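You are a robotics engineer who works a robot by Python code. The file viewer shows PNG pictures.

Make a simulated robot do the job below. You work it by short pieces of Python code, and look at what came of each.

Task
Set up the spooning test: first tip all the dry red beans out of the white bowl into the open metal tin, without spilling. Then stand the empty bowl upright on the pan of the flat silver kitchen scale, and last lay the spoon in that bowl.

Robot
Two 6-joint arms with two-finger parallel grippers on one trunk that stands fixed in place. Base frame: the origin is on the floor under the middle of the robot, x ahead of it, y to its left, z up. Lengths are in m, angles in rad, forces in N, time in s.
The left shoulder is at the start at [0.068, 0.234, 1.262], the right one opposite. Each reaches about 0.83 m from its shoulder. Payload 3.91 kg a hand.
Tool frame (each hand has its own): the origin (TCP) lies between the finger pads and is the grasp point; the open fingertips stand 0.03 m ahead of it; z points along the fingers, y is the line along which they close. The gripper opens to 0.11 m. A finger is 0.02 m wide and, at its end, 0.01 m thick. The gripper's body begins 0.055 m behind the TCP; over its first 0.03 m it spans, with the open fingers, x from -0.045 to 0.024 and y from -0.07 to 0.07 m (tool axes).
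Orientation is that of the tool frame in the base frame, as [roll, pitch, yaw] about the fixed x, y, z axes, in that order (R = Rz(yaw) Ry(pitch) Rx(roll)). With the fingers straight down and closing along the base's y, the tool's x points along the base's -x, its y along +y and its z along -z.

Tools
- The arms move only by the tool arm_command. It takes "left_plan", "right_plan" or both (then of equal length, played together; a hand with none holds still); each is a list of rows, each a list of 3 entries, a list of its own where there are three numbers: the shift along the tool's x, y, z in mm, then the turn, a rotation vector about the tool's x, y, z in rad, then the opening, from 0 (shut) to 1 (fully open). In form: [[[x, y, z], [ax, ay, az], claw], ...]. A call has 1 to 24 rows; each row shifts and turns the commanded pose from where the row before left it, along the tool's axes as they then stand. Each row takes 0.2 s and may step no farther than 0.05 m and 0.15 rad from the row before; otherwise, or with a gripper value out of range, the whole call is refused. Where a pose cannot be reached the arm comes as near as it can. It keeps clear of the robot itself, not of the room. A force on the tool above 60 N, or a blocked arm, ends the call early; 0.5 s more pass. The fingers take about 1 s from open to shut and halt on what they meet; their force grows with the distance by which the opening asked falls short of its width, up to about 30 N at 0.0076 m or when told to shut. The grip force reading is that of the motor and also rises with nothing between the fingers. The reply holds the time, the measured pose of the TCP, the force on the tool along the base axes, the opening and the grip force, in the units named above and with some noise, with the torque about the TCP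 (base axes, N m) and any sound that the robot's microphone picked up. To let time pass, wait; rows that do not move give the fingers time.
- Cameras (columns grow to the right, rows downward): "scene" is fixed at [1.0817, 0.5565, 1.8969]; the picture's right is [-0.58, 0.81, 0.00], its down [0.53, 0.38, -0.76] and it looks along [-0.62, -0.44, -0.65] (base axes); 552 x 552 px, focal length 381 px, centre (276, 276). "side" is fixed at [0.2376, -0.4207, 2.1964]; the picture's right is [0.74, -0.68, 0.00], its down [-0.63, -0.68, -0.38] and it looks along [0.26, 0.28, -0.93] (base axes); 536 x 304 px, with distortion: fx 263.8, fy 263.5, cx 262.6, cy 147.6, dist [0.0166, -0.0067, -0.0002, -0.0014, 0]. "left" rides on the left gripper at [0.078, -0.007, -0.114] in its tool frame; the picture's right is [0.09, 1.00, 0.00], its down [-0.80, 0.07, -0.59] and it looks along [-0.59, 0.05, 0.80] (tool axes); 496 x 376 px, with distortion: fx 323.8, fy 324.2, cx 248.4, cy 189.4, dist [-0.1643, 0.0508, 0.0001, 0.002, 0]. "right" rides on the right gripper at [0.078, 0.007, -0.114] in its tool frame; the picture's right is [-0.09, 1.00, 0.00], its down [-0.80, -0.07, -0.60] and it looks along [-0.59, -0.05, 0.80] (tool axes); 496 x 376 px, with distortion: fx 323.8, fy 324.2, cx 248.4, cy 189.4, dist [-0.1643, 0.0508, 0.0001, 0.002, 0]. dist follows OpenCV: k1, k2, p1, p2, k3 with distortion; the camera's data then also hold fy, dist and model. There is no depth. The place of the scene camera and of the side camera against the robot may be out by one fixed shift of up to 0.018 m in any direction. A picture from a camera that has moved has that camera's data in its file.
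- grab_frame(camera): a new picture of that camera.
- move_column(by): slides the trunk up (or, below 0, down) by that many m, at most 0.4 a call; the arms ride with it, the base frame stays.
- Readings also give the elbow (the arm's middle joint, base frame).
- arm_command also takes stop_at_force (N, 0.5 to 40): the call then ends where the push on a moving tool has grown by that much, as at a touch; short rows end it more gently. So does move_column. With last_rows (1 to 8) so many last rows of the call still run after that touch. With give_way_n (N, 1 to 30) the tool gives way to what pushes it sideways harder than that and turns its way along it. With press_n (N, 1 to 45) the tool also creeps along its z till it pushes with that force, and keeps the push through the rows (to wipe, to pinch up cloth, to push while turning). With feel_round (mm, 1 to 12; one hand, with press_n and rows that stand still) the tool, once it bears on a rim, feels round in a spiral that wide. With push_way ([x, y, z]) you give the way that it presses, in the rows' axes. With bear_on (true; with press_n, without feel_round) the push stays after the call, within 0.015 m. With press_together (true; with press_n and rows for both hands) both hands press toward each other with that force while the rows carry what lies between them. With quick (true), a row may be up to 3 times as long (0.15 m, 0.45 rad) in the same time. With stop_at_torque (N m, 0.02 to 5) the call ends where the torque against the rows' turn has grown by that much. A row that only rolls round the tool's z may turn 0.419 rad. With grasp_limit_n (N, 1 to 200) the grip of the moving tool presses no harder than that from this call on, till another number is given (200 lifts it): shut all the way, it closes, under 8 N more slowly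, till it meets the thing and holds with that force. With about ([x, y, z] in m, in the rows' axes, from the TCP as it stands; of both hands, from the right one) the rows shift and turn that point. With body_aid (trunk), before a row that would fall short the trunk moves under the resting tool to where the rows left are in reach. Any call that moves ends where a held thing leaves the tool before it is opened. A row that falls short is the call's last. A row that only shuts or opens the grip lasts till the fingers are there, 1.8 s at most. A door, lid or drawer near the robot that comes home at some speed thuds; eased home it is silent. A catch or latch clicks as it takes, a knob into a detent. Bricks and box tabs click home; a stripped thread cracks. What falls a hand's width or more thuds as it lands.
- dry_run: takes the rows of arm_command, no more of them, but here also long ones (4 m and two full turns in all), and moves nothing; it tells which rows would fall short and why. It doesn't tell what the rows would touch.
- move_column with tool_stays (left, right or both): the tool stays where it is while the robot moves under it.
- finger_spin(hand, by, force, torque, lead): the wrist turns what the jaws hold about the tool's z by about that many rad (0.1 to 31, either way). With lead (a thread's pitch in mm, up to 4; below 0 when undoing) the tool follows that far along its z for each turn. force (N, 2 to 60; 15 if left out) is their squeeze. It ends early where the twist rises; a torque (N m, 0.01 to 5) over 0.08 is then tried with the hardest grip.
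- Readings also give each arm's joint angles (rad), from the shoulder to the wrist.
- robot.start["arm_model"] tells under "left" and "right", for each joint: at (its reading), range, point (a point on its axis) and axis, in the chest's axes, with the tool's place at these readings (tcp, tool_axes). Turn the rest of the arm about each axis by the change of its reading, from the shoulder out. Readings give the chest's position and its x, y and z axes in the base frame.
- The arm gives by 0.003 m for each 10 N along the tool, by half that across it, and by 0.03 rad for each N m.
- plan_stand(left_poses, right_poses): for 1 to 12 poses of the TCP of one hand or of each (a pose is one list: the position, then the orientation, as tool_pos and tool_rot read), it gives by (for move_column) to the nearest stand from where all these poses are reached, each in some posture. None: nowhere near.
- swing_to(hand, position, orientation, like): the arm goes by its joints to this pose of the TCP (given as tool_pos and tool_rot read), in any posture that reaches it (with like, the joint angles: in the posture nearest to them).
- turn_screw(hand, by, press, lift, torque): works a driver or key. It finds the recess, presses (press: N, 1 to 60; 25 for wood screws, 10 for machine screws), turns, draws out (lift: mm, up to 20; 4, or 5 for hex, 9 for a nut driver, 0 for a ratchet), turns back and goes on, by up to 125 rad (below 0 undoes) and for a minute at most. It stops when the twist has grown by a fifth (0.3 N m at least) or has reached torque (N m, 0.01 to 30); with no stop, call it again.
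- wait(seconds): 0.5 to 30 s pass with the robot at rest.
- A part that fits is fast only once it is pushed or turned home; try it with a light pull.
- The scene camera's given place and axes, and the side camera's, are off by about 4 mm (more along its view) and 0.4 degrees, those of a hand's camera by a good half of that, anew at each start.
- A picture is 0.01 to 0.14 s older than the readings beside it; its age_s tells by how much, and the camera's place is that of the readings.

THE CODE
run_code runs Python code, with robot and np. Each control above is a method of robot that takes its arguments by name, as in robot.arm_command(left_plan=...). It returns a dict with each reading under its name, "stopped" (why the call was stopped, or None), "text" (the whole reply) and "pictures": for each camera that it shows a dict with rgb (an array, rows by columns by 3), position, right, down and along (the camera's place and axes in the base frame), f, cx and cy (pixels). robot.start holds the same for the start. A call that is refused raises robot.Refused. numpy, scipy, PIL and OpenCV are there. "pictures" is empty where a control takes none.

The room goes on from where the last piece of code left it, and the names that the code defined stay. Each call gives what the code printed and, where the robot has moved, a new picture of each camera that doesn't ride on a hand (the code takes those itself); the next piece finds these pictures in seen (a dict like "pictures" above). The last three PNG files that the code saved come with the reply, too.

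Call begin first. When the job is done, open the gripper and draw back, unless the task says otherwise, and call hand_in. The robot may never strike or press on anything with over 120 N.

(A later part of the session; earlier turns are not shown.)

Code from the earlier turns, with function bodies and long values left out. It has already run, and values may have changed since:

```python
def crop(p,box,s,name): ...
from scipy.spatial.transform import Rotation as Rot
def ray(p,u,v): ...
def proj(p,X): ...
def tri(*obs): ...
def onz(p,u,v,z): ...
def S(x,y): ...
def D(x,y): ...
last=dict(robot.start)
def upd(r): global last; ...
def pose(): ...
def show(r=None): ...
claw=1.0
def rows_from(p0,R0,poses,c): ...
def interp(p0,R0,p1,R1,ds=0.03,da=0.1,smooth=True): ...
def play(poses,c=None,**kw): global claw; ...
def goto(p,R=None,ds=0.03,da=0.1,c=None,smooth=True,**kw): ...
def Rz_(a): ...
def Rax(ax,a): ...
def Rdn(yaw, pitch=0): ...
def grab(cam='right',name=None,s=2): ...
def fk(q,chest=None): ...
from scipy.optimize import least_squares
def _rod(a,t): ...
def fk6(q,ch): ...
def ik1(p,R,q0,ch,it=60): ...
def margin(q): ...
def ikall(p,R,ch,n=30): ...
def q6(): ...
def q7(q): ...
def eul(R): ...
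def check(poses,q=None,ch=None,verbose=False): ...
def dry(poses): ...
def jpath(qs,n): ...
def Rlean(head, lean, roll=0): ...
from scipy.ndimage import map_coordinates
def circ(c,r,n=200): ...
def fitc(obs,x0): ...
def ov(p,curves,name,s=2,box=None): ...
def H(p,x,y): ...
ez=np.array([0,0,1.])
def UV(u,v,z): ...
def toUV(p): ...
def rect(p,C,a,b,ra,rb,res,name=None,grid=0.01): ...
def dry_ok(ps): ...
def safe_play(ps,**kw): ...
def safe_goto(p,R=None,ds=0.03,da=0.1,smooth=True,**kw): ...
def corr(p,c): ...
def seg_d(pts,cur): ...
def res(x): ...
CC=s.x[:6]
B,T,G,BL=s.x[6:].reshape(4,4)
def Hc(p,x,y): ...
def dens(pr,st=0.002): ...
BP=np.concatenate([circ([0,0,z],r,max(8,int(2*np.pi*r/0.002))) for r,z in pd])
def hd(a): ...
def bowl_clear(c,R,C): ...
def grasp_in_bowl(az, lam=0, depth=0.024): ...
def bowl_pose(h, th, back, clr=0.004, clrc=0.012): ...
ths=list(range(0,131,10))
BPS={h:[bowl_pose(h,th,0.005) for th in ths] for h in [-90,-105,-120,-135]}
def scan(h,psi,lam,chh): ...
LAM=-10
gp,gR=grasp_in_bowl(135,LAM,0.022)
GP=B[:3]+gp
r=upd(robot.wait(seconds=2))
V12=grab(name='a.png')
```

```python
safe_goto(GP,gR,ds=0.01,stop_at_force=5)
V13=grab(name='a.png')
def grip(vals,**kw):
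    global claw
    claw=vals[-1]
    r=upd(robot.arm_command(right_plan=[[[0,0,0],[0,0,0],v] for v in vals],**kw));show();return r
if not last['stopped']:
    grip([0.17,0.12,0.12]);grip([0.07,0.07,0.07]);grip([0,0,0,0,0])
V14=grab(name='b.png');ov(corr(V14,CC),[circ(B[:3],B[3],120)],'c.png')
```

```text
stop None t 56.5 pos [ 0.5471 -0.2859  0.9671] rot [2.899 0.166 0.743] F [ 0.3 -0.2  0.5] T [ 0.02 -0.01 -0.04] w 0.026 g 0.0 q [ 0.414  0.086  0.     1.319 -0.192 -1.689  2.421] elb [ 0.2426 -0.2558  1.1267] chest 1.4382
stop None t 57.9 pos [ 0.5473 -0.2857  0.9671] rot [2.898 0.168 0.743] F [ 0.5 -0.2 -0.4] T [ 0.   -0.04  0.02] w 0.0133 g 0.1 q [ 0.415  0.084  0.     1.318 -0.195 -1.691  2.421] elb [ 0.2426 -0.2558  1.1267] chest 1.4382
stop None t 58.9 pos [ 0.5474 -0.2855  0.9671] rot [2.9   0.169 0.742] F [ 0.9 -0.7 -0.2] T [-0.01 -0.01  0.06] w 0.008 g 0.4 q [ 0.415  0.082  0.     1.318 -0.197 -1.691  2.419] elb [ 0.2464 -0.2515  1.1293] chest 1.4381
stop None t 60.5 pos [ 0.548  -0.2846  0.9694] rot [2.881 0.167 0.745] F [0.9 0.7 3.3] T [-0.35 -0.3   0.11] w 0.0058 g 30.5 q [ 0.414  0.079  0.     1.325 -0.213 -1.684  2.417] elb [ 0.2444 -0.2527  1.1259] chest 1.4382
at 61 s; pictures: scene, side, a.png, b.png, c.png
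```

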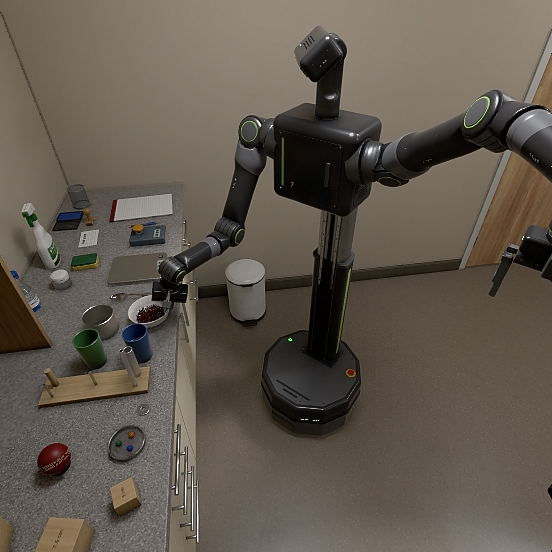

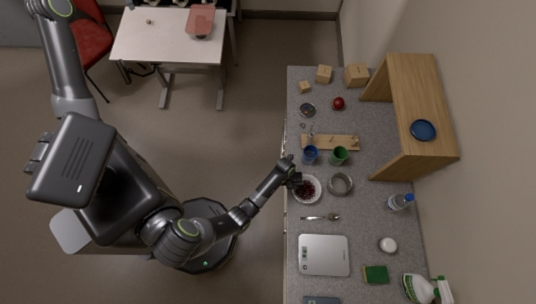

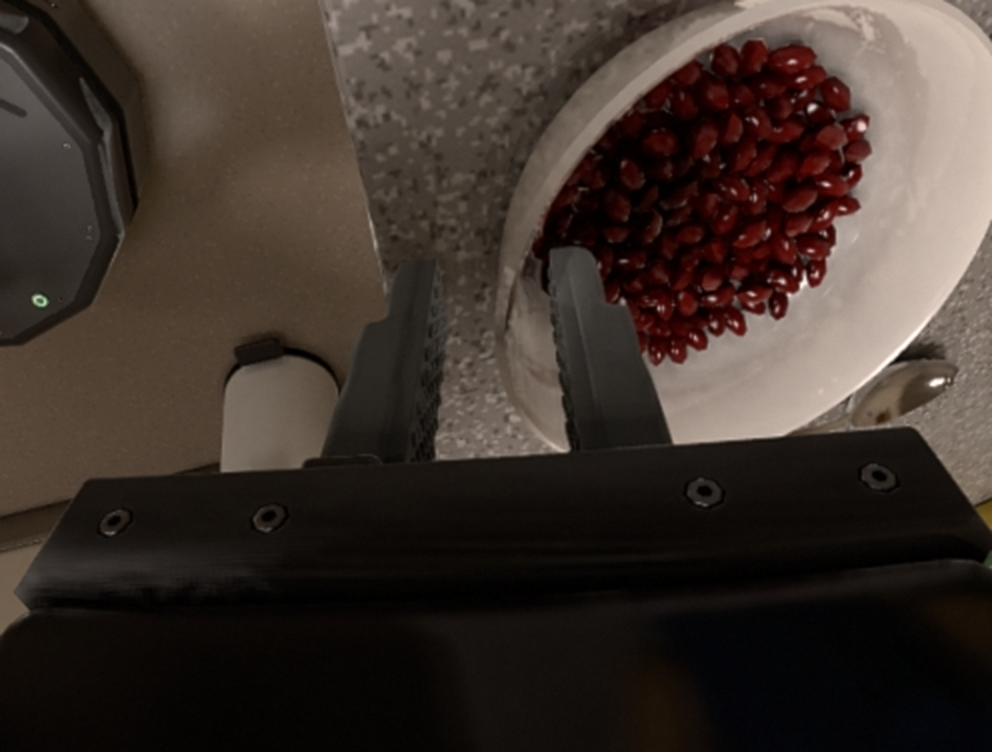

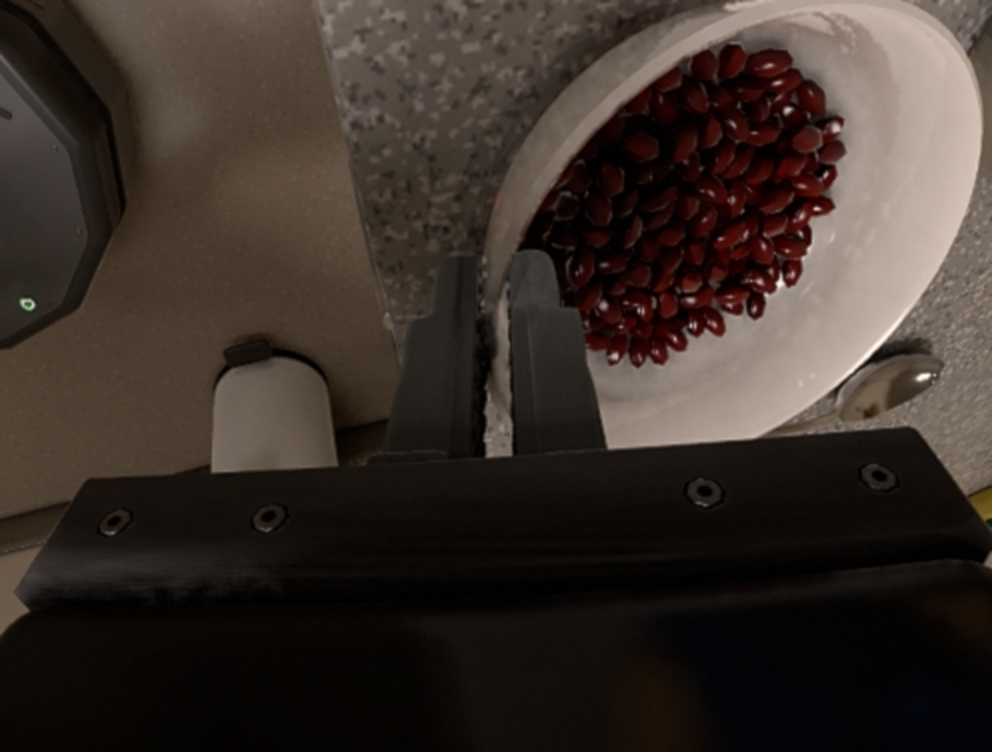

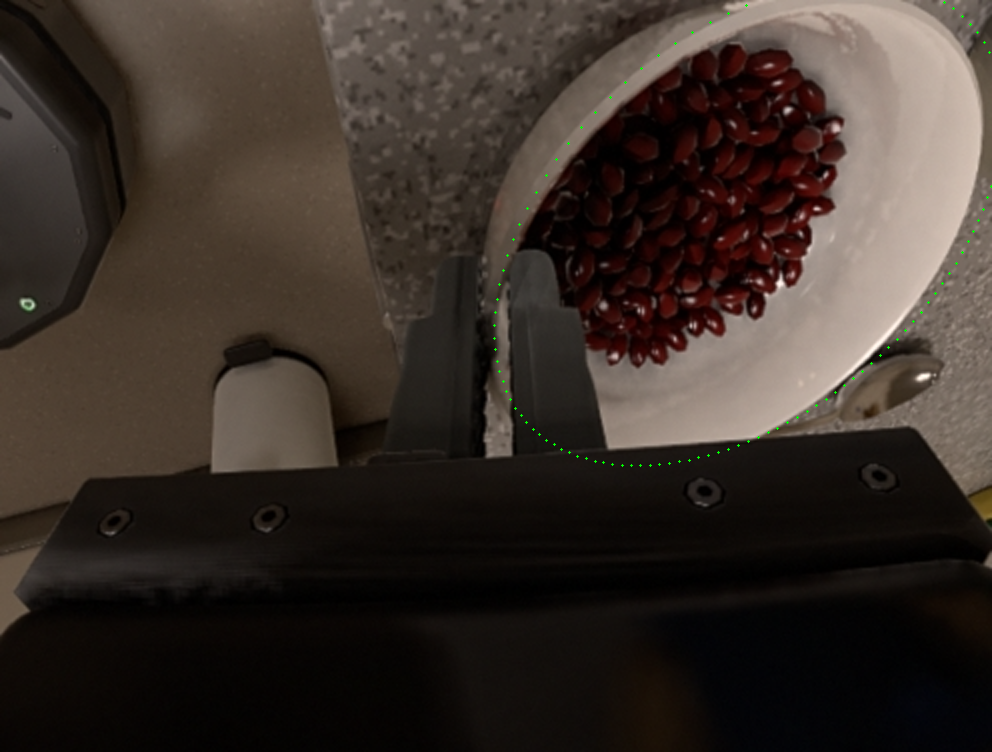

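```python
safe_goto(GP+ez*0.035,gR,ds=0.006)
r=upd(robot.wait(seconds=3));show()
V15=grab(name='a.png');PV15=pose()
crop(grab('scene'),(70,250,210,370),6,'b.png')
```

```text
stop None t 62.6 pos [ 0.5447 -0.2872  0.9992] rot [2.909 0.171 0.737] F [ 0.   0.1 -0.9] T [ 0.02  0.03 -0.03] w 0.013 g 0.8 q [ 0.431  0.099  0.     1.407 -0.176 -1.805  2.405] elb [ 0.2511 -0.2592  1.1294] chest 1.4382
stop None t 65.8 pos [ 0.5454 -0.2875  0.9987] rot [2.918 0.171 0.74 ] F [0.1 0.3 0.4] T [0.14 0.11 0.  ] w 0.0038 g 30.2 q [ 0.429  0.101  0.     1.405 -0.169 -1.806  2.405] elb [ 0.2491 -0.2602  1.1293] chest 1.4381
at 66 s; pictures: scene, side, a.png, b.png
```

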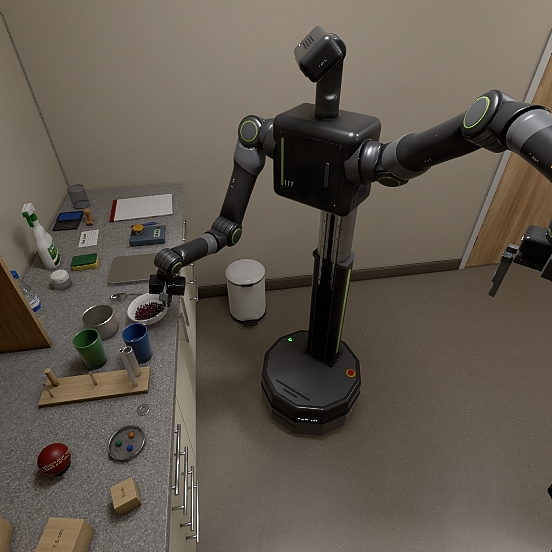

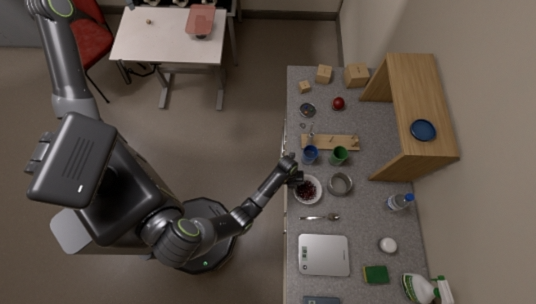

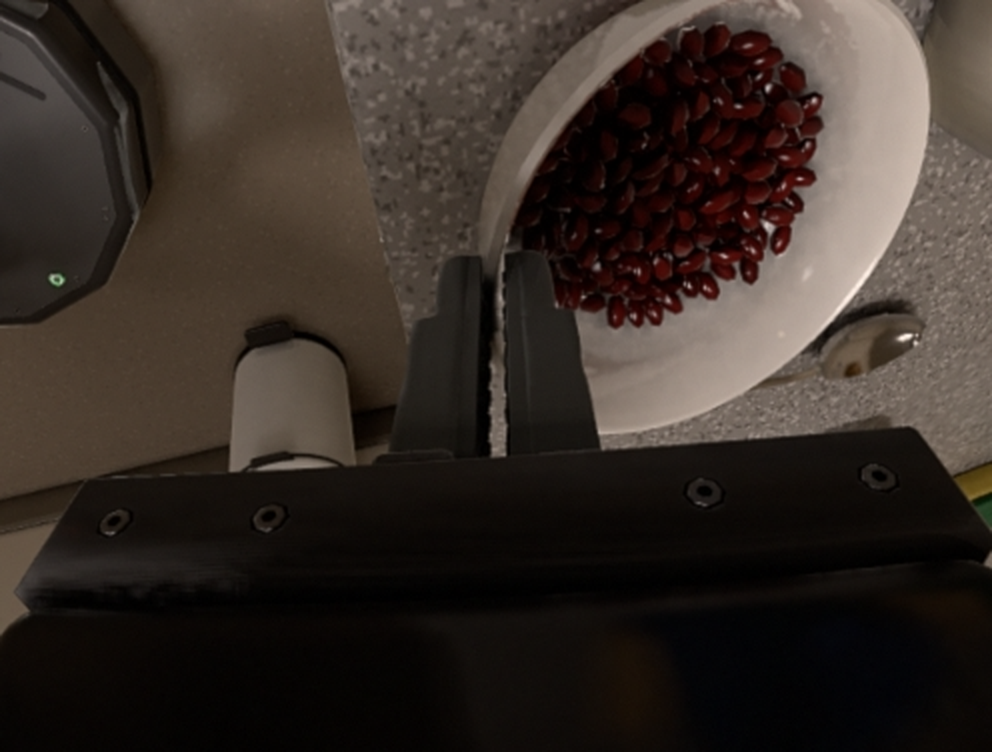

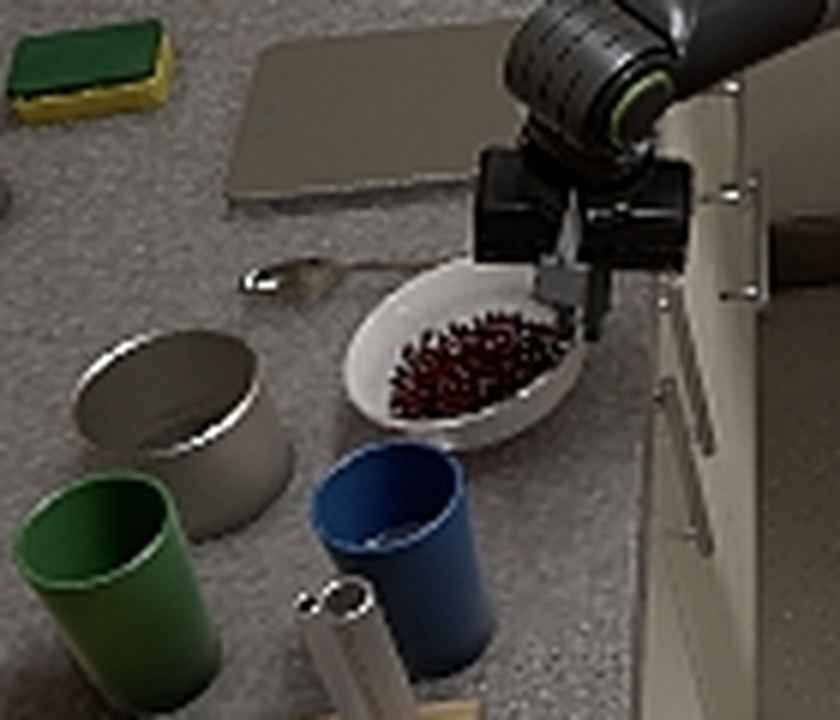

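```python
print(last['text'])
def fit_bowl(p,pts,c0,n0=ez):
    p=corr(p,CC)
    def mk(x):
        R=Rot.from_rotvec([x[3],x[4],0]).as_matrix()@Rot.align_vectors([n0],[ez])[0].as_matrix()
        return x[:3],R
    def res(x):
        c,R=mk(x);return seg_d(np.array(pts)/2-.25,proj(p,c+circ([0,0,0],0.070,720)@R.T))
    s=least_squares(res,np.r_[c0,0,0],x_scale=[.001]*3+[.02]*2);c,R=mk(s.x)
    print('centre',c,toUV(c),'normal uv',toUV(R[:,2]),'tilt',np.degrees(np.arccos(R[2,2])),'res',np.abs(s.fun).max())
    return c,R
c,R=fit_bowl(V15,[(930,105),(905,15),(905,205),(850,297),(770,378),(690,418),(620,433),(690,0),(610,58),(545,150),(505,225)],B[:3]+ez*0.02)
ov(corr(V15,CC),[c+circ([0,0,0],0.07,120)@R.T],'a.png')
print('lowest',(c+BP@R.T)[:,2].min(),'tip in bowl',R.T@(PV15[0]+PV15[1][:,2]*0.03-c))
c2,R2=fit_bowl(V14,[(981,130),(955,30),(950,250),(880,350),(770,435),(850,0),(720,12),(620,85),(545,185)],B[:3])
```

```text
time_s: 65.8
left_tool_pos: [0.4713, 0.6423, 1.4716]
left_tool_rot: [-3.141, -0.002, 3.141]
left_ft_force: [-0.1, -0.6, -0.1]
left_mean force: [0.01, 0.05, -0.09]
left_wrist_torque: [0.01, 0.01, 0.03]
left_width: 0.1102
left_grip_force: 0.0
left_joint angles: [-0.77, 2.494, 0.0, 0.761, -0.398, 1.559, 2.513]
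left_elbow: [0.233, 0.465, 1.647]
right_tool_pos: [0.5454, -0.2875, 0.9987]
right_tool_rot: [2.918, 0.171, 0.74]
right_ft_force: [0.1, 0.3, 0.4]
right_mean force: [-0.03, -0.11, 0.0]
right_wrist_torque: [0.14, 0.11, 0.0]
right_width: 0.0038
right_grip_force: 30.2
right_joint angles: [0.429, 0.101, 0.0, 1.405, -0.169, -1.806, 2.405]
right_elbow: [0.2491, -0.2602, 1.1293]
trunk travel left (down, up): [-0.932, 0.008]
chest position: [0.0066, 0.0016, 1.4381]
chest axes: [[1.0, 0.0, -0.0043], [0.0, 1.0, -0.0013], [0.0043, 0.0013, 1.0]]
centre [ 0.5896 -0.3454  0.9687] [0.6611 0.1727 0.9687] normal uv [0.1478 0.0148 0.9889] tilt 8.544627258985521 res 1.9007889984352322
lowest 0.9146710850797276 tip in bowl [-0.0429  0.0493 -0.0085]
centre [ 0.5911 -0.3432  0.9561] [0.6606 0.1752 0.9561] normal uv [0.0111 0.0417 0.9991] tilt 2.472358481783187 res 5.064732915530396
at 66 s; pictures: a.png
```

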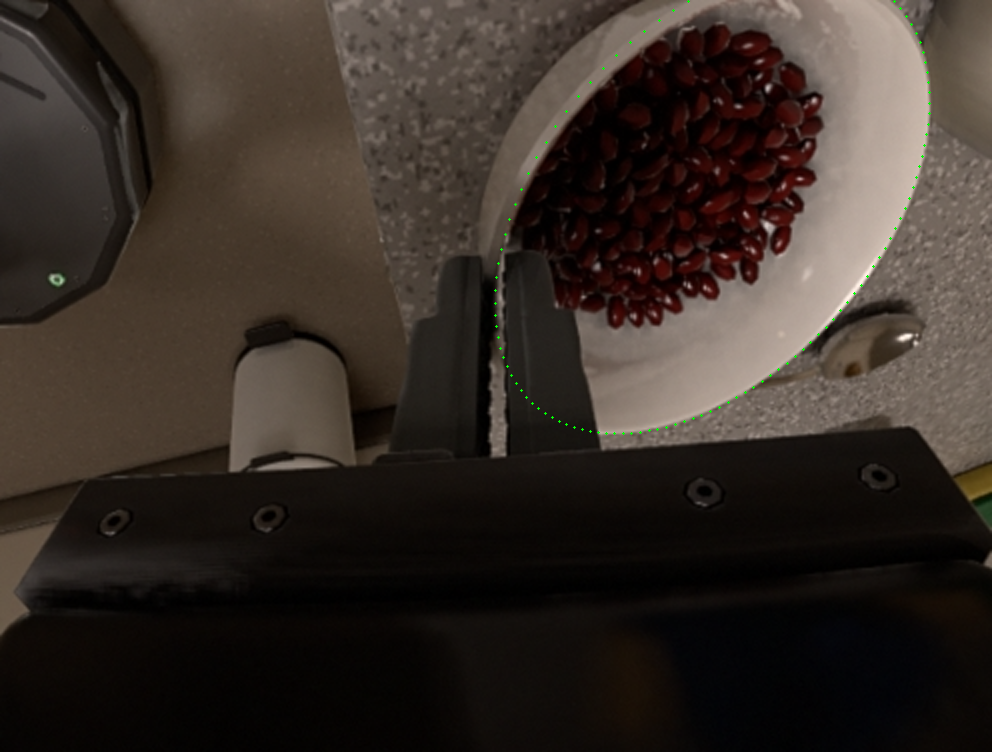

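```python
pts=c+BP@R.T;piv=pts[np.argmin(pts[:,2])]
Rfix=Rot.align_vectors([ez],[R[:,2]])[0]
p0,R0=pose()
ps=[]
for t in np.arange(1,9)/8:
    Q=Rot.from_rotvec(Rfix.as_rotvec()*t).as_matrix();ps.append((piv+Q@(p0-piv),Q@R0))
r=safe_play(ps,stop_at_force=6);print(r['text'])
r=upd(robot.wait(seconds=1));show();print(r['right_mean force'])
V16=grab(name='a.png')
```

```text
stop None t 67.7 pos [ 0.5353 -0.2803  0.9827] rot [2.767 0.145 0.715] F [ 0.1 -0.3  0.2] T [ 0.18  0.13 -0.03] w 0.0038 g 29.6 q [ 0.342  0.023  0.     1.466 -0.347 -1.672  2.419] elb [ 0.2187 -0.2366  1.1156] chest 1.4381
time_s: 67.7
left_tool_pos: [0.4711, 0.6423, 1.4716]
left_tool_rot: [-3.141, -0.002, 3.14]
left_ft_force: [0.2, -1.0, 0.1]
left_wrist_torque: [0.0, -0.01, -0.03]
left_width: 0.1102
left_grip_force: 0.1
left_joint angles: [-0.771, 2.496, 0.0, 0.761, -0.398, 1.559, 2.513]
left_elbow: [0.2351, 0.4613, 1.6503]
right_tool_pos: [0.5353, -0.2803, 0.9827]
right_tool_rot: [2.767, 0.145, 0.715]
right_ft_force: [0.1, -0.3, 0.2]
right_wrist_torque: [0.18, 0.13, -0.03]
right_width: 0.0038
right_grip_force: 29.6
right_joint angles: [0.342, 0.023, 0.0, 1.466, -0.347, -1.672, 2.419]
right_elbow: [0.2187, -0.2366, 1.1156]
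right joints allow a turn about the tool's z of: [0.524, -5.411]
trunk travel left (down, up): [-0.932, 0.008]
chest position: [0.0063, 0.0018, 1.4381]
chest axes: [[1.0, 0.0, -0.004], [0.0, 1.0, -0.0015], [0.004, 0.0015, 1.0]]
stop None t 68.8 pos [ 0.5349 -0.2805  0.9829] rot [2.767 0.145 0.715] F [0.8 0.2 0.6] T [0.17 0.11 0.  ] w 0.0038 g 30.3 q [ 0.342  0.023  0.     1.47  -0.346 -1.674  2.419] elb [ 0.2187 -0.2366  1.1156] chest 1.4381
[0.22, -0.05, -0.05]
at 69 s; pictures: scene, side, a.png
```

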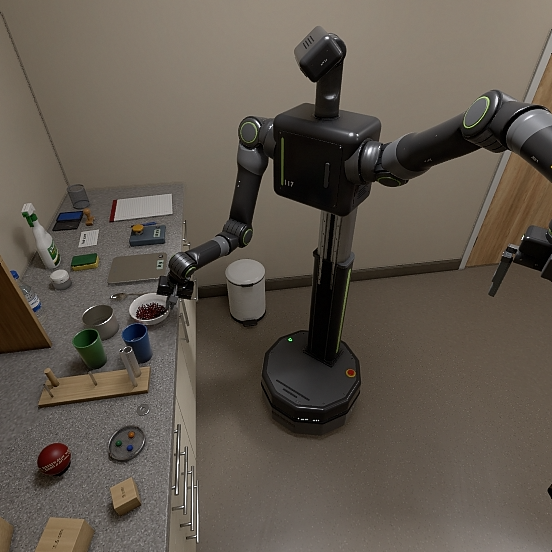

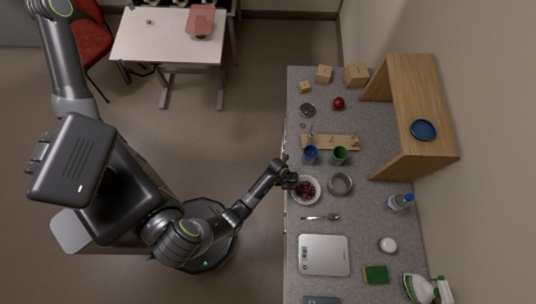

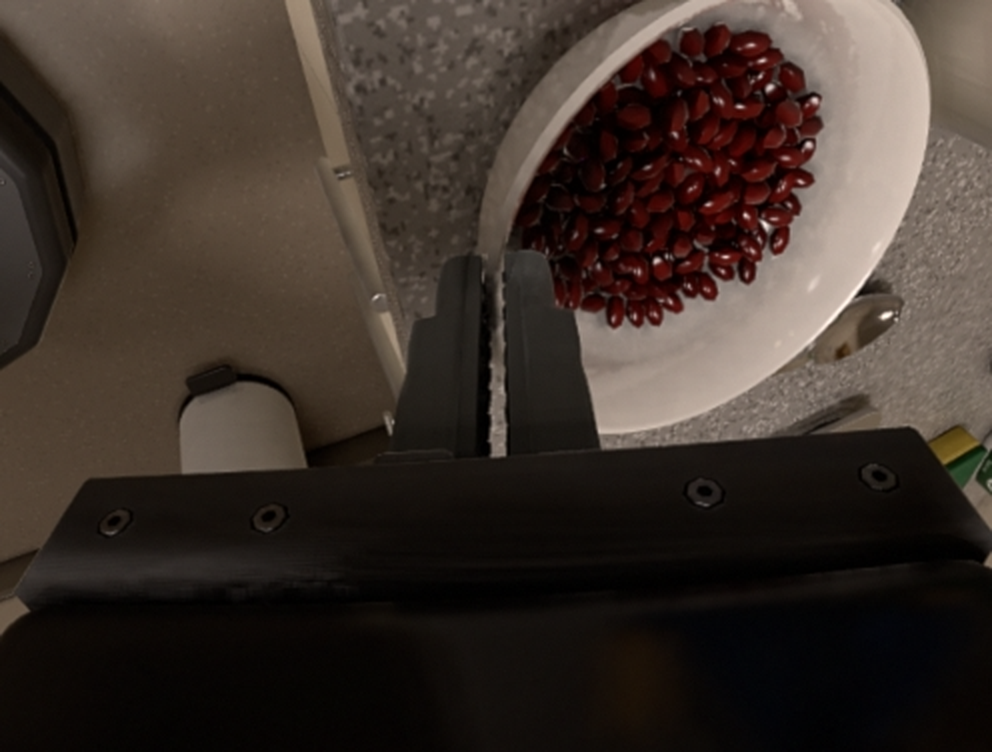

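```python
def rel(dp,n=1,c=None,**kw):
    global claw
    if c is not None: claw=c
    R0=pose()[1];d=(R0.T@np.array(dp,float)*1000/n).tolist()
    r=upd(robot.arm_command(right_plan=[[d,[0,0,0],claw]]*n,**kw));show();return r
for i in range(4):
    r=rel([0,0,-0.0015],2)
    r=upd(robot.wait(seconds=0.6));print(r['right_mean force'],r['right_wrist_torque'])
    if r['right_mean force'][2]>1.5:break
V17=grab(name='a.png')
```

```text
stop None t 69.8 pos [ 0.5355 -0.28    0.9814] rot [2.767 0.145 0.715] F [-0.2 -0.8 -1.9] T [ 0.16  0.18 -0.01] w 0.0038 g 30.1 q [ 0.34   0.023  0.     1.463 -0.347 -1.667  2.421] elb [ 0.2187 -0.2366  1.1156] chest 1.4381
[0.26, 0.35, 0.31] [0.19, 0.13, 0.03]
stop None t 71.0 pos [ 0.5356 -0.2801  0.9796] rot [2.767 0.145 0.715] F [-0.3 -0.5 -1. ] T [0.18 0.17 0.  ] w 0.0038 g 30.2 q [ 0.34   0.023  0.     1.459 -0.347 -1.663  2.423] elb [ 0.2178 -0.2361  1.1117] chest 1.4381
[-0.19, -0.08, -0.18] [0.19, 0.18, -0.02]
stop None t 72.3 pos [ 0.5348 -0.2792  0.9797] rot [2.767 0.143 0.717] F [ 1.3 -0.5 -0.1] T [0.14 0.15 0.  ] w 0.0038 g 30.1 q [ 0.339  0.021  0.     1.457 -0.347 -1.66   2.423] elb [ 0.2208 -0.2377  1.1139] chest 1.4381
[-0.32, 0.15, -0.22] [0.19, 0.12, 0.03]
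stop None t 73.6 pos [ 0.5365 -0.279   0.9785] rot [2.766 0.148 0.716] F [-0.4 -0.2  0.9] T [-0.02  0.08 -0.02] w 0.0038 g 30.1 q [ 0.34   0.017  0.     1.447 -0.356 -1.653  2.426] elb [ 0.2188 -0.2352  1.1151] chest 1.4382
[-0.91, -0.33, 0.59] [-0.02, 0.12, -0.03]
at 74 s; pictures: scene, side, a.png
```

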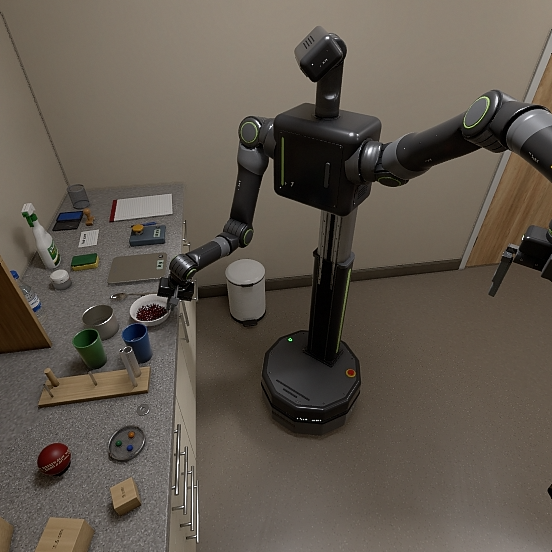

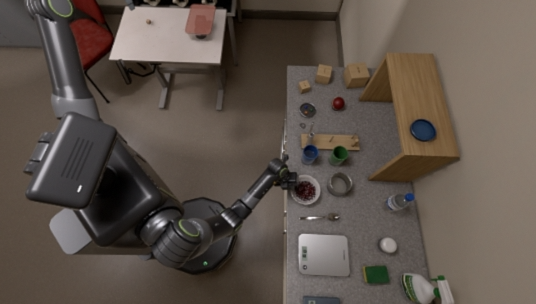

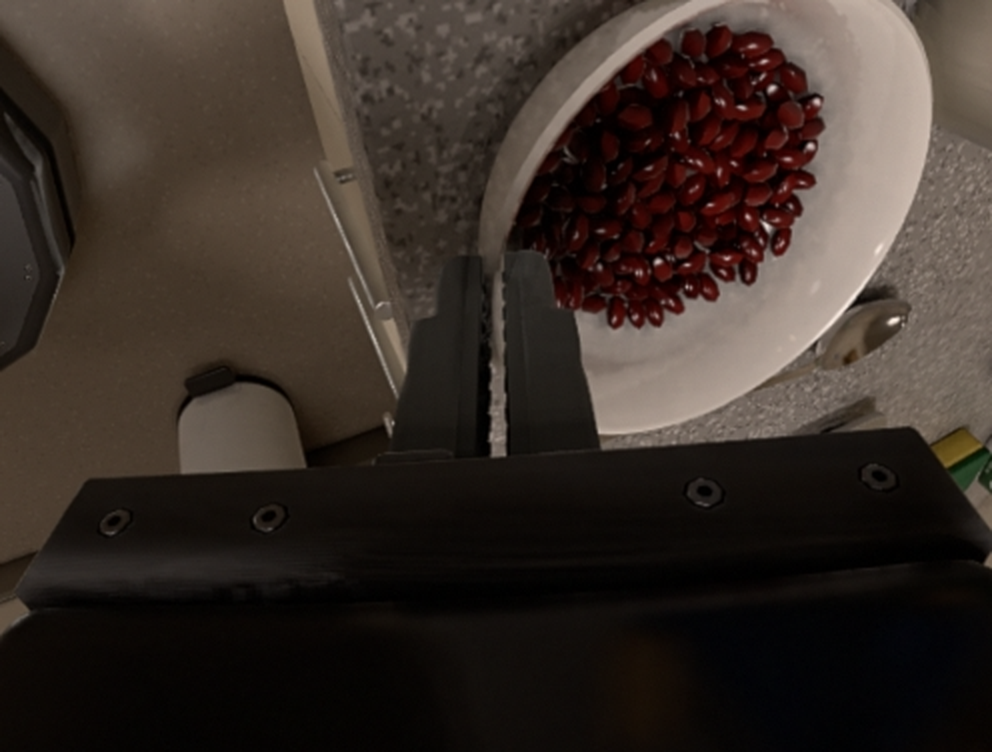

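```python
r=rel([0,0,-0.001],2)
r=upd(robot.wait(seconds=1.5));print(r['right_mean force'],r['right_wrist_torque'])
grip([0.08,0.08,0.15,0.24,0.24,0.24])
r=upd(robot.wait(seconds=2));print(r['right_mean force'],r['right_wrist_torque']);show()
V18=grab(name='a.png')
```

```text
stop None t 74.7 pos [ 0.5364 -0.279   0.9784] rot [2.766 0.146 0.716] F [-0.6  1.1  2.4] T [ 0.    0.16 -0.02] w 0.0038 g 29.7 q [ 0.34   0.019  0.     1.447 -0.353 -1.651  2.426] elb [ 0.2176 -0.2341  1.1155] chest 1.4378
[-0.7, 0.59, 1.24] [0.0, 0.12, -0.01]
stop None t 78.8 pos [ 0.5362 -0.28    0.9765] rot [2.763 0.145 0.713] F [ 0.4  0.1 -0.6] T [0.02 0.01 0.  ] w 0.0263 g 0.1 q [ 0.34   0.019  0.     1.447 -0.354 -1.646  2.429] elb [ 0.2194 -0.234   1.115 ] chest 1.4378
[0.0, 0.05, -0.06] [0.0, -0.01, -0.01]
stop None t 80.8 pos [ 0.5362 -0.28    0.9765] rot [2.763 0.145 0.713] F [-0.8  0.7  0.8] T [ 0.   -0.01 -0.01] w 0.0263 g 0.0 q [ 0.34   0.019  0.     1.447 -0.354 -1.646  2.429] elb [ 0.2194 -0.234   1.115 ] chest 1.4378
at 81 s; pictures: scene, side, a.png
```

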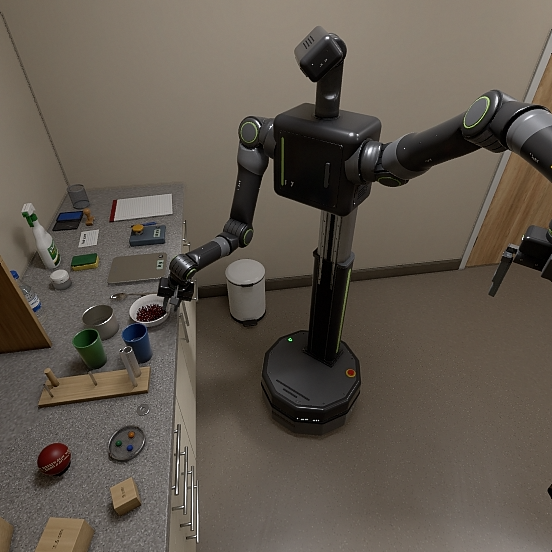

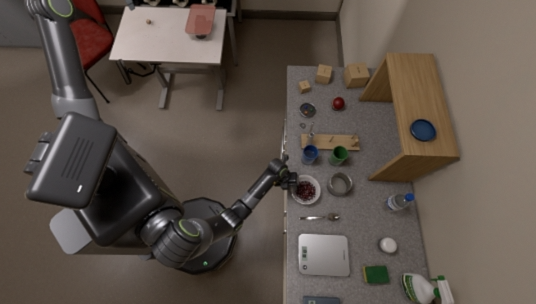

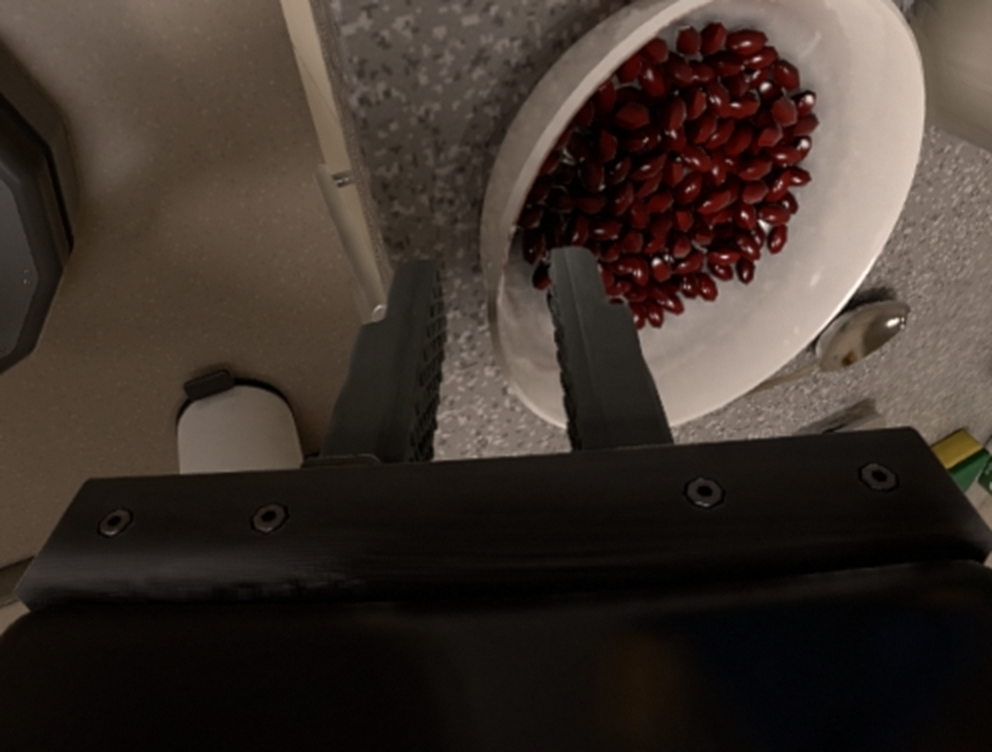

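```python
c,R=fit_bowl(V18,[(925,105),(900,15),(900,205),(846,297),(765,378),(685,417),(682,0),(605,60),(542,150),(505,230),(494,300),(530,405)],B[:3])
pts=[(925,105),(900,15),(900,205),(846,297),(765,378),(685,417),(682,0),(605,60),(542,150),(505,230),(494,300),(530,405)]
def fit_flat(p,pts,c0,r=0.07,z=None):
    p=corr(p,CC)
    f=lambda x:seg_d(np.array(pts)/2-.25,proj(p,circ([x[0],x[1],x[2] if z is None else z],r,720)))
    s=least_squares(f,c0,x_scale=.001);print(s.x,np.abs(s.fun).max());return s.x
B2=fit_flat(V18,pts,B[:3])
ov(corr(V18,CC),[circ(B2,0.07,120)],'a.png')
```

```text
centre [ 0.5832 -0.3387  0.9581] [0.6519 0.1729 0.9581] normal uv [0.0125 0.002  0.9999] tilt 0.7250386602558124 res 1.445339941156653
[ 0.583  -0.3394  0.9574] 1.7122468990832342
at 81 s; pictures: a.png
```

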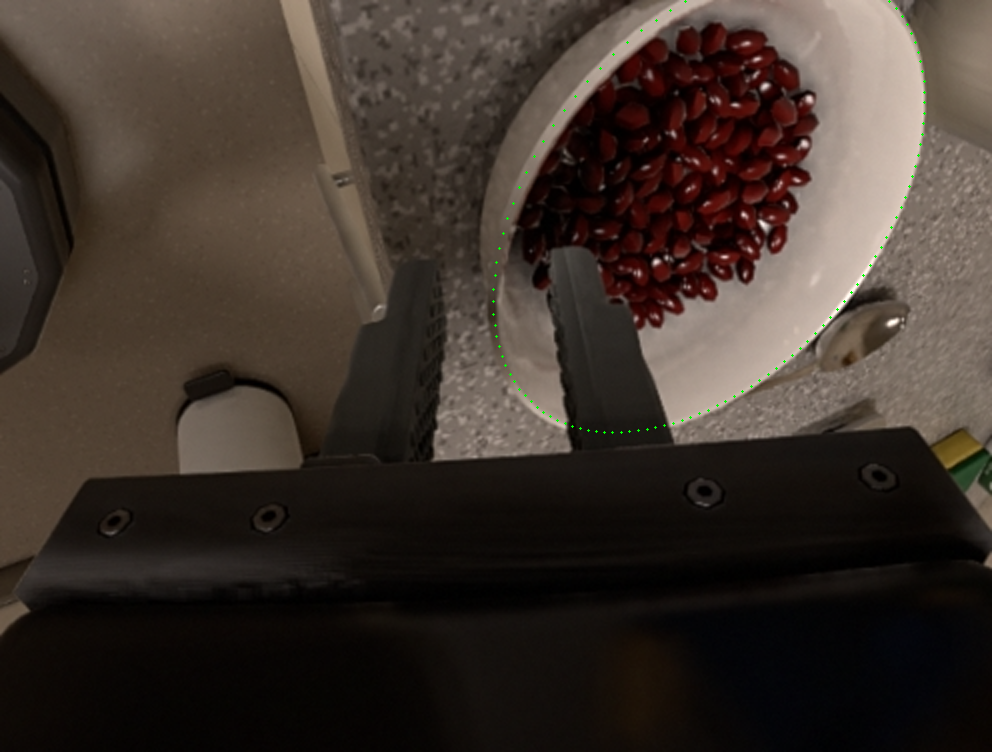

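```python
B[:3]=[0.583,-0.3394,0.9585];WA=20
gp,gR=grasp_in_bowl(135,LAM,0.021);GP=B[:3]+gp
safe_goto(GP,gR,ds=0.005,da=0.03,stop_at_force=5)
grip([0.17,0.12,0.12]);grip([0.07,0.07,0.07]);grip([0.0]*5)
r=upd(robot.wait(seconds=1.5));print(r['right_mean force'],r['right_wrist_torque']);show()
V19=grab(name='a.png');ov(corr(V19,CC),[circ(B[:3],B[3],120)],'a.png')
```

```text
stop None t 82.1 pos [ 0.5366 -0.2847  0.9674] rot [2.79  0.162 0.727] F [-0.2 -0.1  0. ] T [-0.04  0.    0.01] w 0.0263 g 0.0 q [ 0.346  0.035  0.     1.405 -0.33  -1.637  2.423] elb [ 0.2207 -0.2387  1.1154] chest 1.4378
stop None t 83.4 pos [ 0.537  -0.2849  0.9673] rot [2.789 0.165 0.726] F [-0.5  0.   0.6] T [ 0.02  0.02 -0.03] w 0.0133 g 0.0 q [ 0.347  0.035  0.     1.403 -0.33  -1.639  2.423] elb [ 0.2218 -0.2423  1.1158] chest 1.4378
stop None t 84.6 pos [ 0.5367 -0.285   0.9672] rot [2.787 0.17  0.726] F [-0.7 -1.1 -0.2] T [0.01 0.03 0.02] w 0.0076 g 0.1 q [ 0.347  0.033  0.     1.401 -0.333 -1.639  2.423] elb [ 0.2212 -0.2386  1.1146] chest 1.4378
stop None t 86.0 pos [ 0.5354 -0.2837  0.9671] rot [2.788 0.17  0.726] F [ 1.  -0.6  1. ] T [ 0.06  0.03 -0.01] w 0.0037 g 29.7 q [ 0.349  0.033  0.     1.4   -0.335 -1.642  2.423] elb [ 0.2233 -0.2409  1.1176] chest 1.4378
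[0.59, -0.5, 0.7] [0.02, 0.04, 0.0]
stop None t 87.5 pos [ 0.5353 -0.2837  0.9671] rot [2.788 0.17  0.726] F [ 1.2 -1.2  1.3] T [0.02 0.04 0.  ] w 0.0037 g 29.9 q [ 0.349  0.033  0.     1.4   -0.335 -1.642  2.421] elb [ 0.2233 -0.2409  1.1176] chest 1.4378
at 88 s; pictures: scene, side, a.png
```

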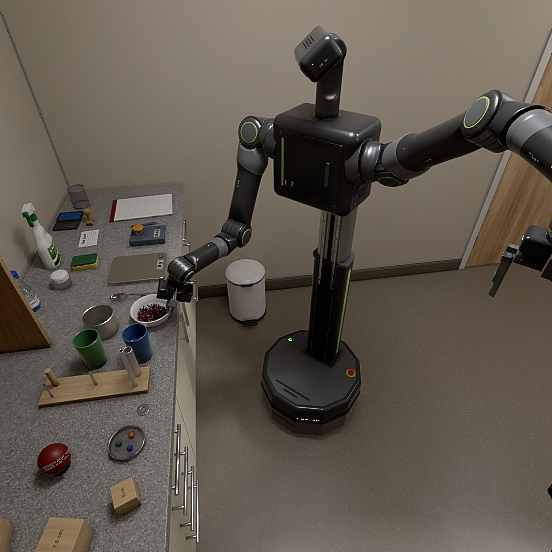

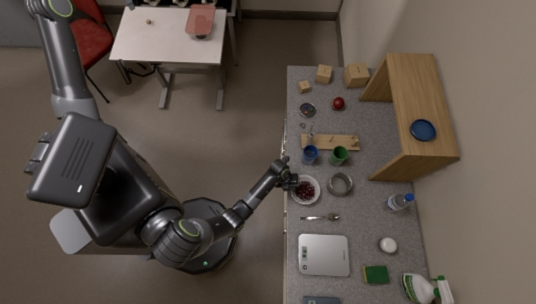

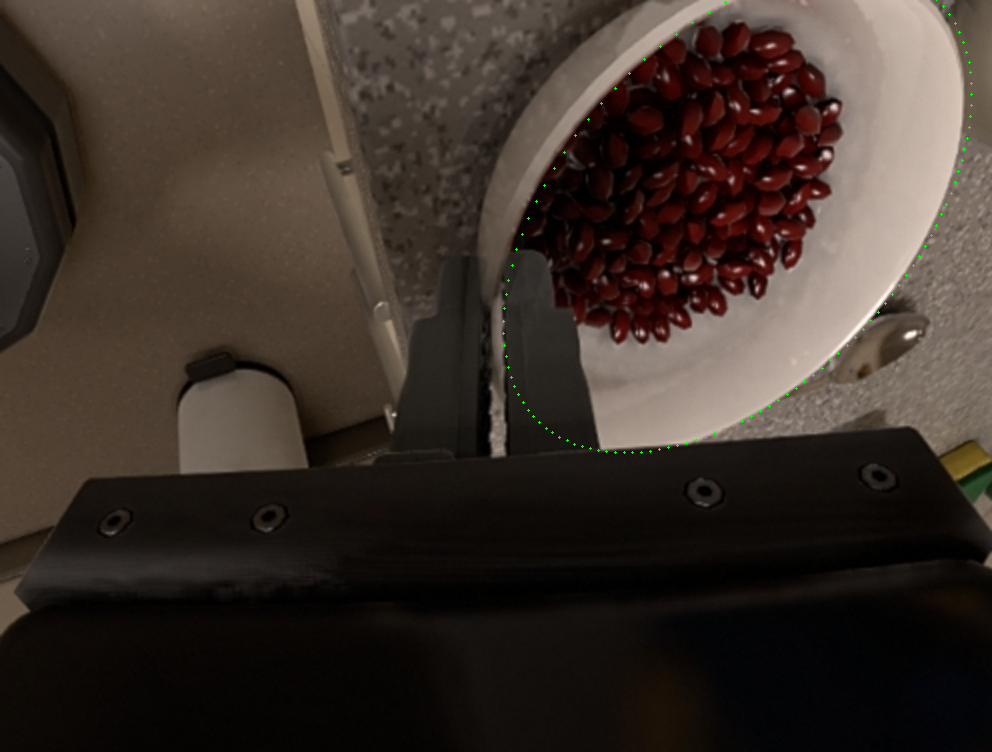

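```python
for i in range(5):
    r=rel([0,0,0.008],3)
    if r['right_width']>0.005 or r['stopped']: print(r['text']);break
r=upd(robot.wait(seconds=2));print(r['right_mean force'],r['right_wrist_torque']);show()
V20=grab(name='a.png');PV20=pose()
```

```text
stop None t 88.8 pos [ 0.5356 -0.2844  0.9752] rot [2.793 0.163 0.728] F [ 0.3 -0.6 -2.6] T [ 0.12  0.14 -0.05] w 0.0037 g 29.7 q [ 0.349  0.038  0.     1.428 -0.325 -1.667  2.414] elb [ 0.2235 -0.2414  1.1156] chest 1.4376
stop None t 89.8 pos [ 0.5365 -0.2867  0.9831] rot [2.793 0.163 0.727] F [-0.7  0.4 -3. ] T [0.16 0.18 0.01] w 0.0037 g 30.0 q [ 0.354  0.04   0.     1.45  -0.323 -1.691  2.405] elb [ 0.2254 -0.2425  1.1194] chest 1.4376
stop None t 90.7 pos [ 0.5354 -0.2852  0.9909] rot [2.793 0.163 0.727] F [-0.1  0.3 -3.5] T [0.15 0.15 0.  ] w 0.0037 g 30.0 q [ 0.358  0.042  0.     1.473 -0.323 -1.716  2.398] elb [ 0.2263 -0.242   1.1173] chest 1.4376
stop None t 91.6 pos [ 0.5357 -0.2845  0.9985] rot [2.793 0.163 0.727] F [-0.3 -0.8 -3.1] T [0.16 0.15 0.03] w 0.0037 g 29.7 q [ 0.361  0.04   0.     1.497 -0.325 -1.742  2.389] elb [ 0.2266 -0.2411  1.118 ] chest 1.4376
stop None t 92.7 pos [ 0.5362 -0.2838  1.0076] rot [2.793 0.163 0.728] F [ 0.6  0.1 -2.8] T [ 0.13  0.14 -0.02] w 0.0037 g 30.1 q [ 0.368  0.045  0.     1.517 -0.321 -1.768  2.382] elb [ 0.2269 -0.2406  1.1219] chest 1.4376
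[0.0, -0.14, -3.03] [0.17, 0.15, -0.01]
stop None t 94.7 pos [ 0.5354 -0.2852  1.007 ] rot [2.793 0.163 0.727] F [-0.2  0.6 -3.1] T [ 0.17  0.15 -0.01] w 0.0037 g 30.3 q [ 0.368  0.045  0.     1.515 -0.321 -1.766  2.382] elb [ 0.2269 -0.2406  1.1219] chest 1.4376
at 95 s; pictures: scene, side, a.png
```

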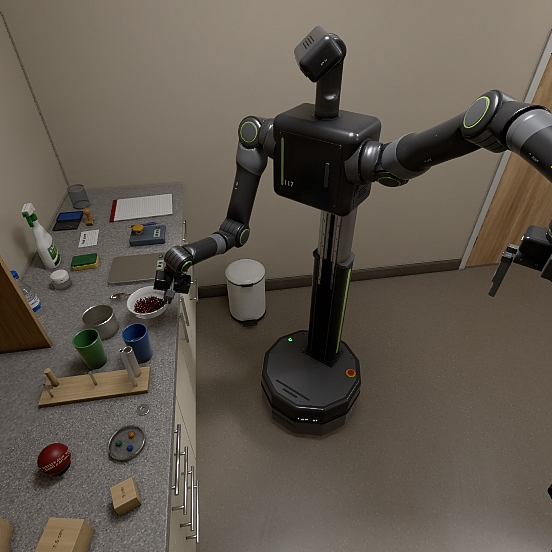

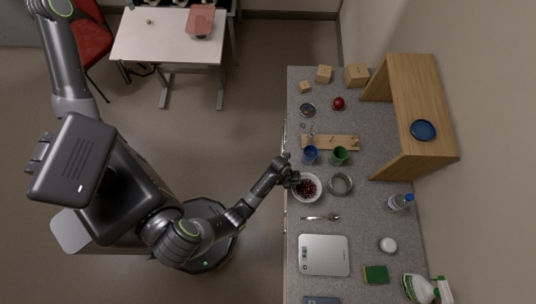

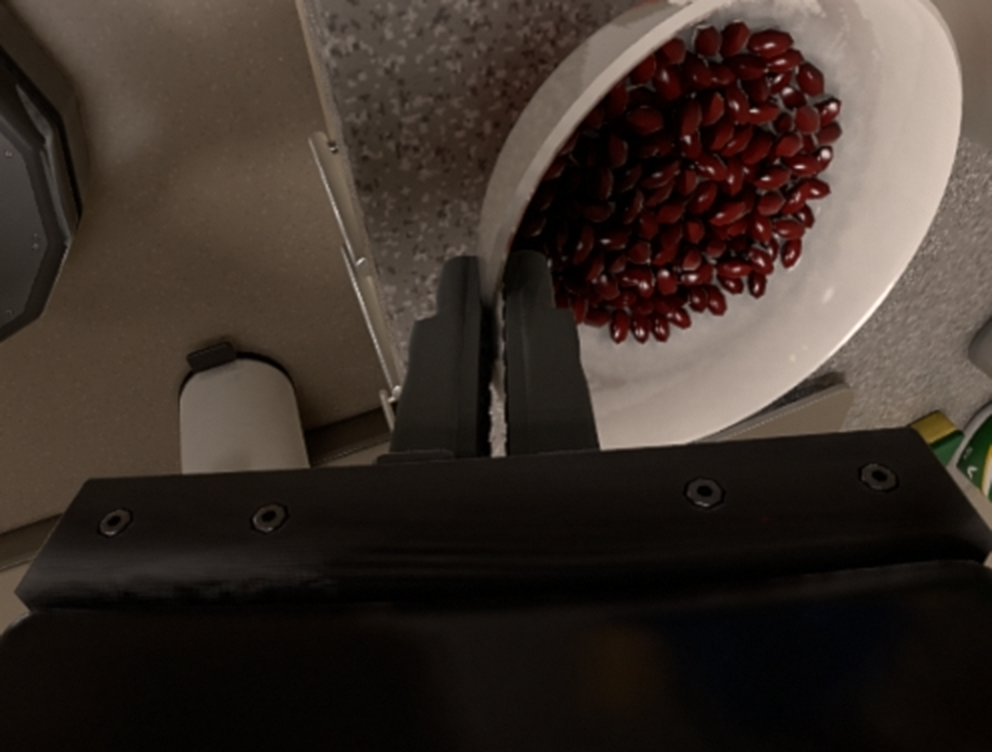

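```python
def edge_pts(p,c,R,angs,w=6):
    # refine rim silhouette points along image normals (bright inside)
    pc=corr(p,CC);g=p['rgb'].astype(float).mean(2);out=[]
    for a in angs:
        X=[c+R@(hd(a+d)*0.07) for d in (-1,0,1)];uv=proj(pc,np.array(X));t=uv[2]-uv[0];t/=np.linalg.norm(t);n=np.array([t[1],-t[0]])
        if n@(uv[1]-proj(pc,c)[0])<0:n=-n
        s=np.arange(-w,w,0.1);q=uv[1]+s[:,None]*n
        v=sum(map_coordinates(g,[(q+k*t)[:,1],(q+k*t)[:,0]],order=3,mode='nearest') for k in (-2,-1,0,1,2))
        out.append(q[np.argmin(np.gradient(v))])
    return np.array(out)
ptsV20=[(962,95),(935,8),(941,205),(885,298),(815,372),(745,420),(692,442),(697,0),(625,50),(560,125),(512,205),(494,290)]
c,R=fit_bowl(V20,ptsV20,B[:3]+ez*0.04)
ov(corr(V20,CC),[c+circ([0,0,0],0.07,120)@R.T],'a.png')
p0,R0=PV20
HB_c=R0.T@(c-p0);HB_n=R0.T@R[:,2];print(HB_c,HB_n,'nominal',-gR.T@gp,gR.T@ez)
print('tip in bowl',R.T@(p0+R0[:,2]*0.03-c))
```

```text
centre [ 0.584  -0.3387  0.9966] [0.6524 0.1735 0.9966] normal uv [-0.0111  0.0232  0.9997] tilt 1.4755884258926526 res 1.2519286900523816
[0.0025 0.0644 0.0343] [-0.14    0.3265 -0.9348] nominal [0.0004 0.0641 0.0323] [-0.1632  0.342  -0.9254]
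tip in bowl [-0.0451  0.0432 -0.0167]
at 95 s; pictures: a.png
```

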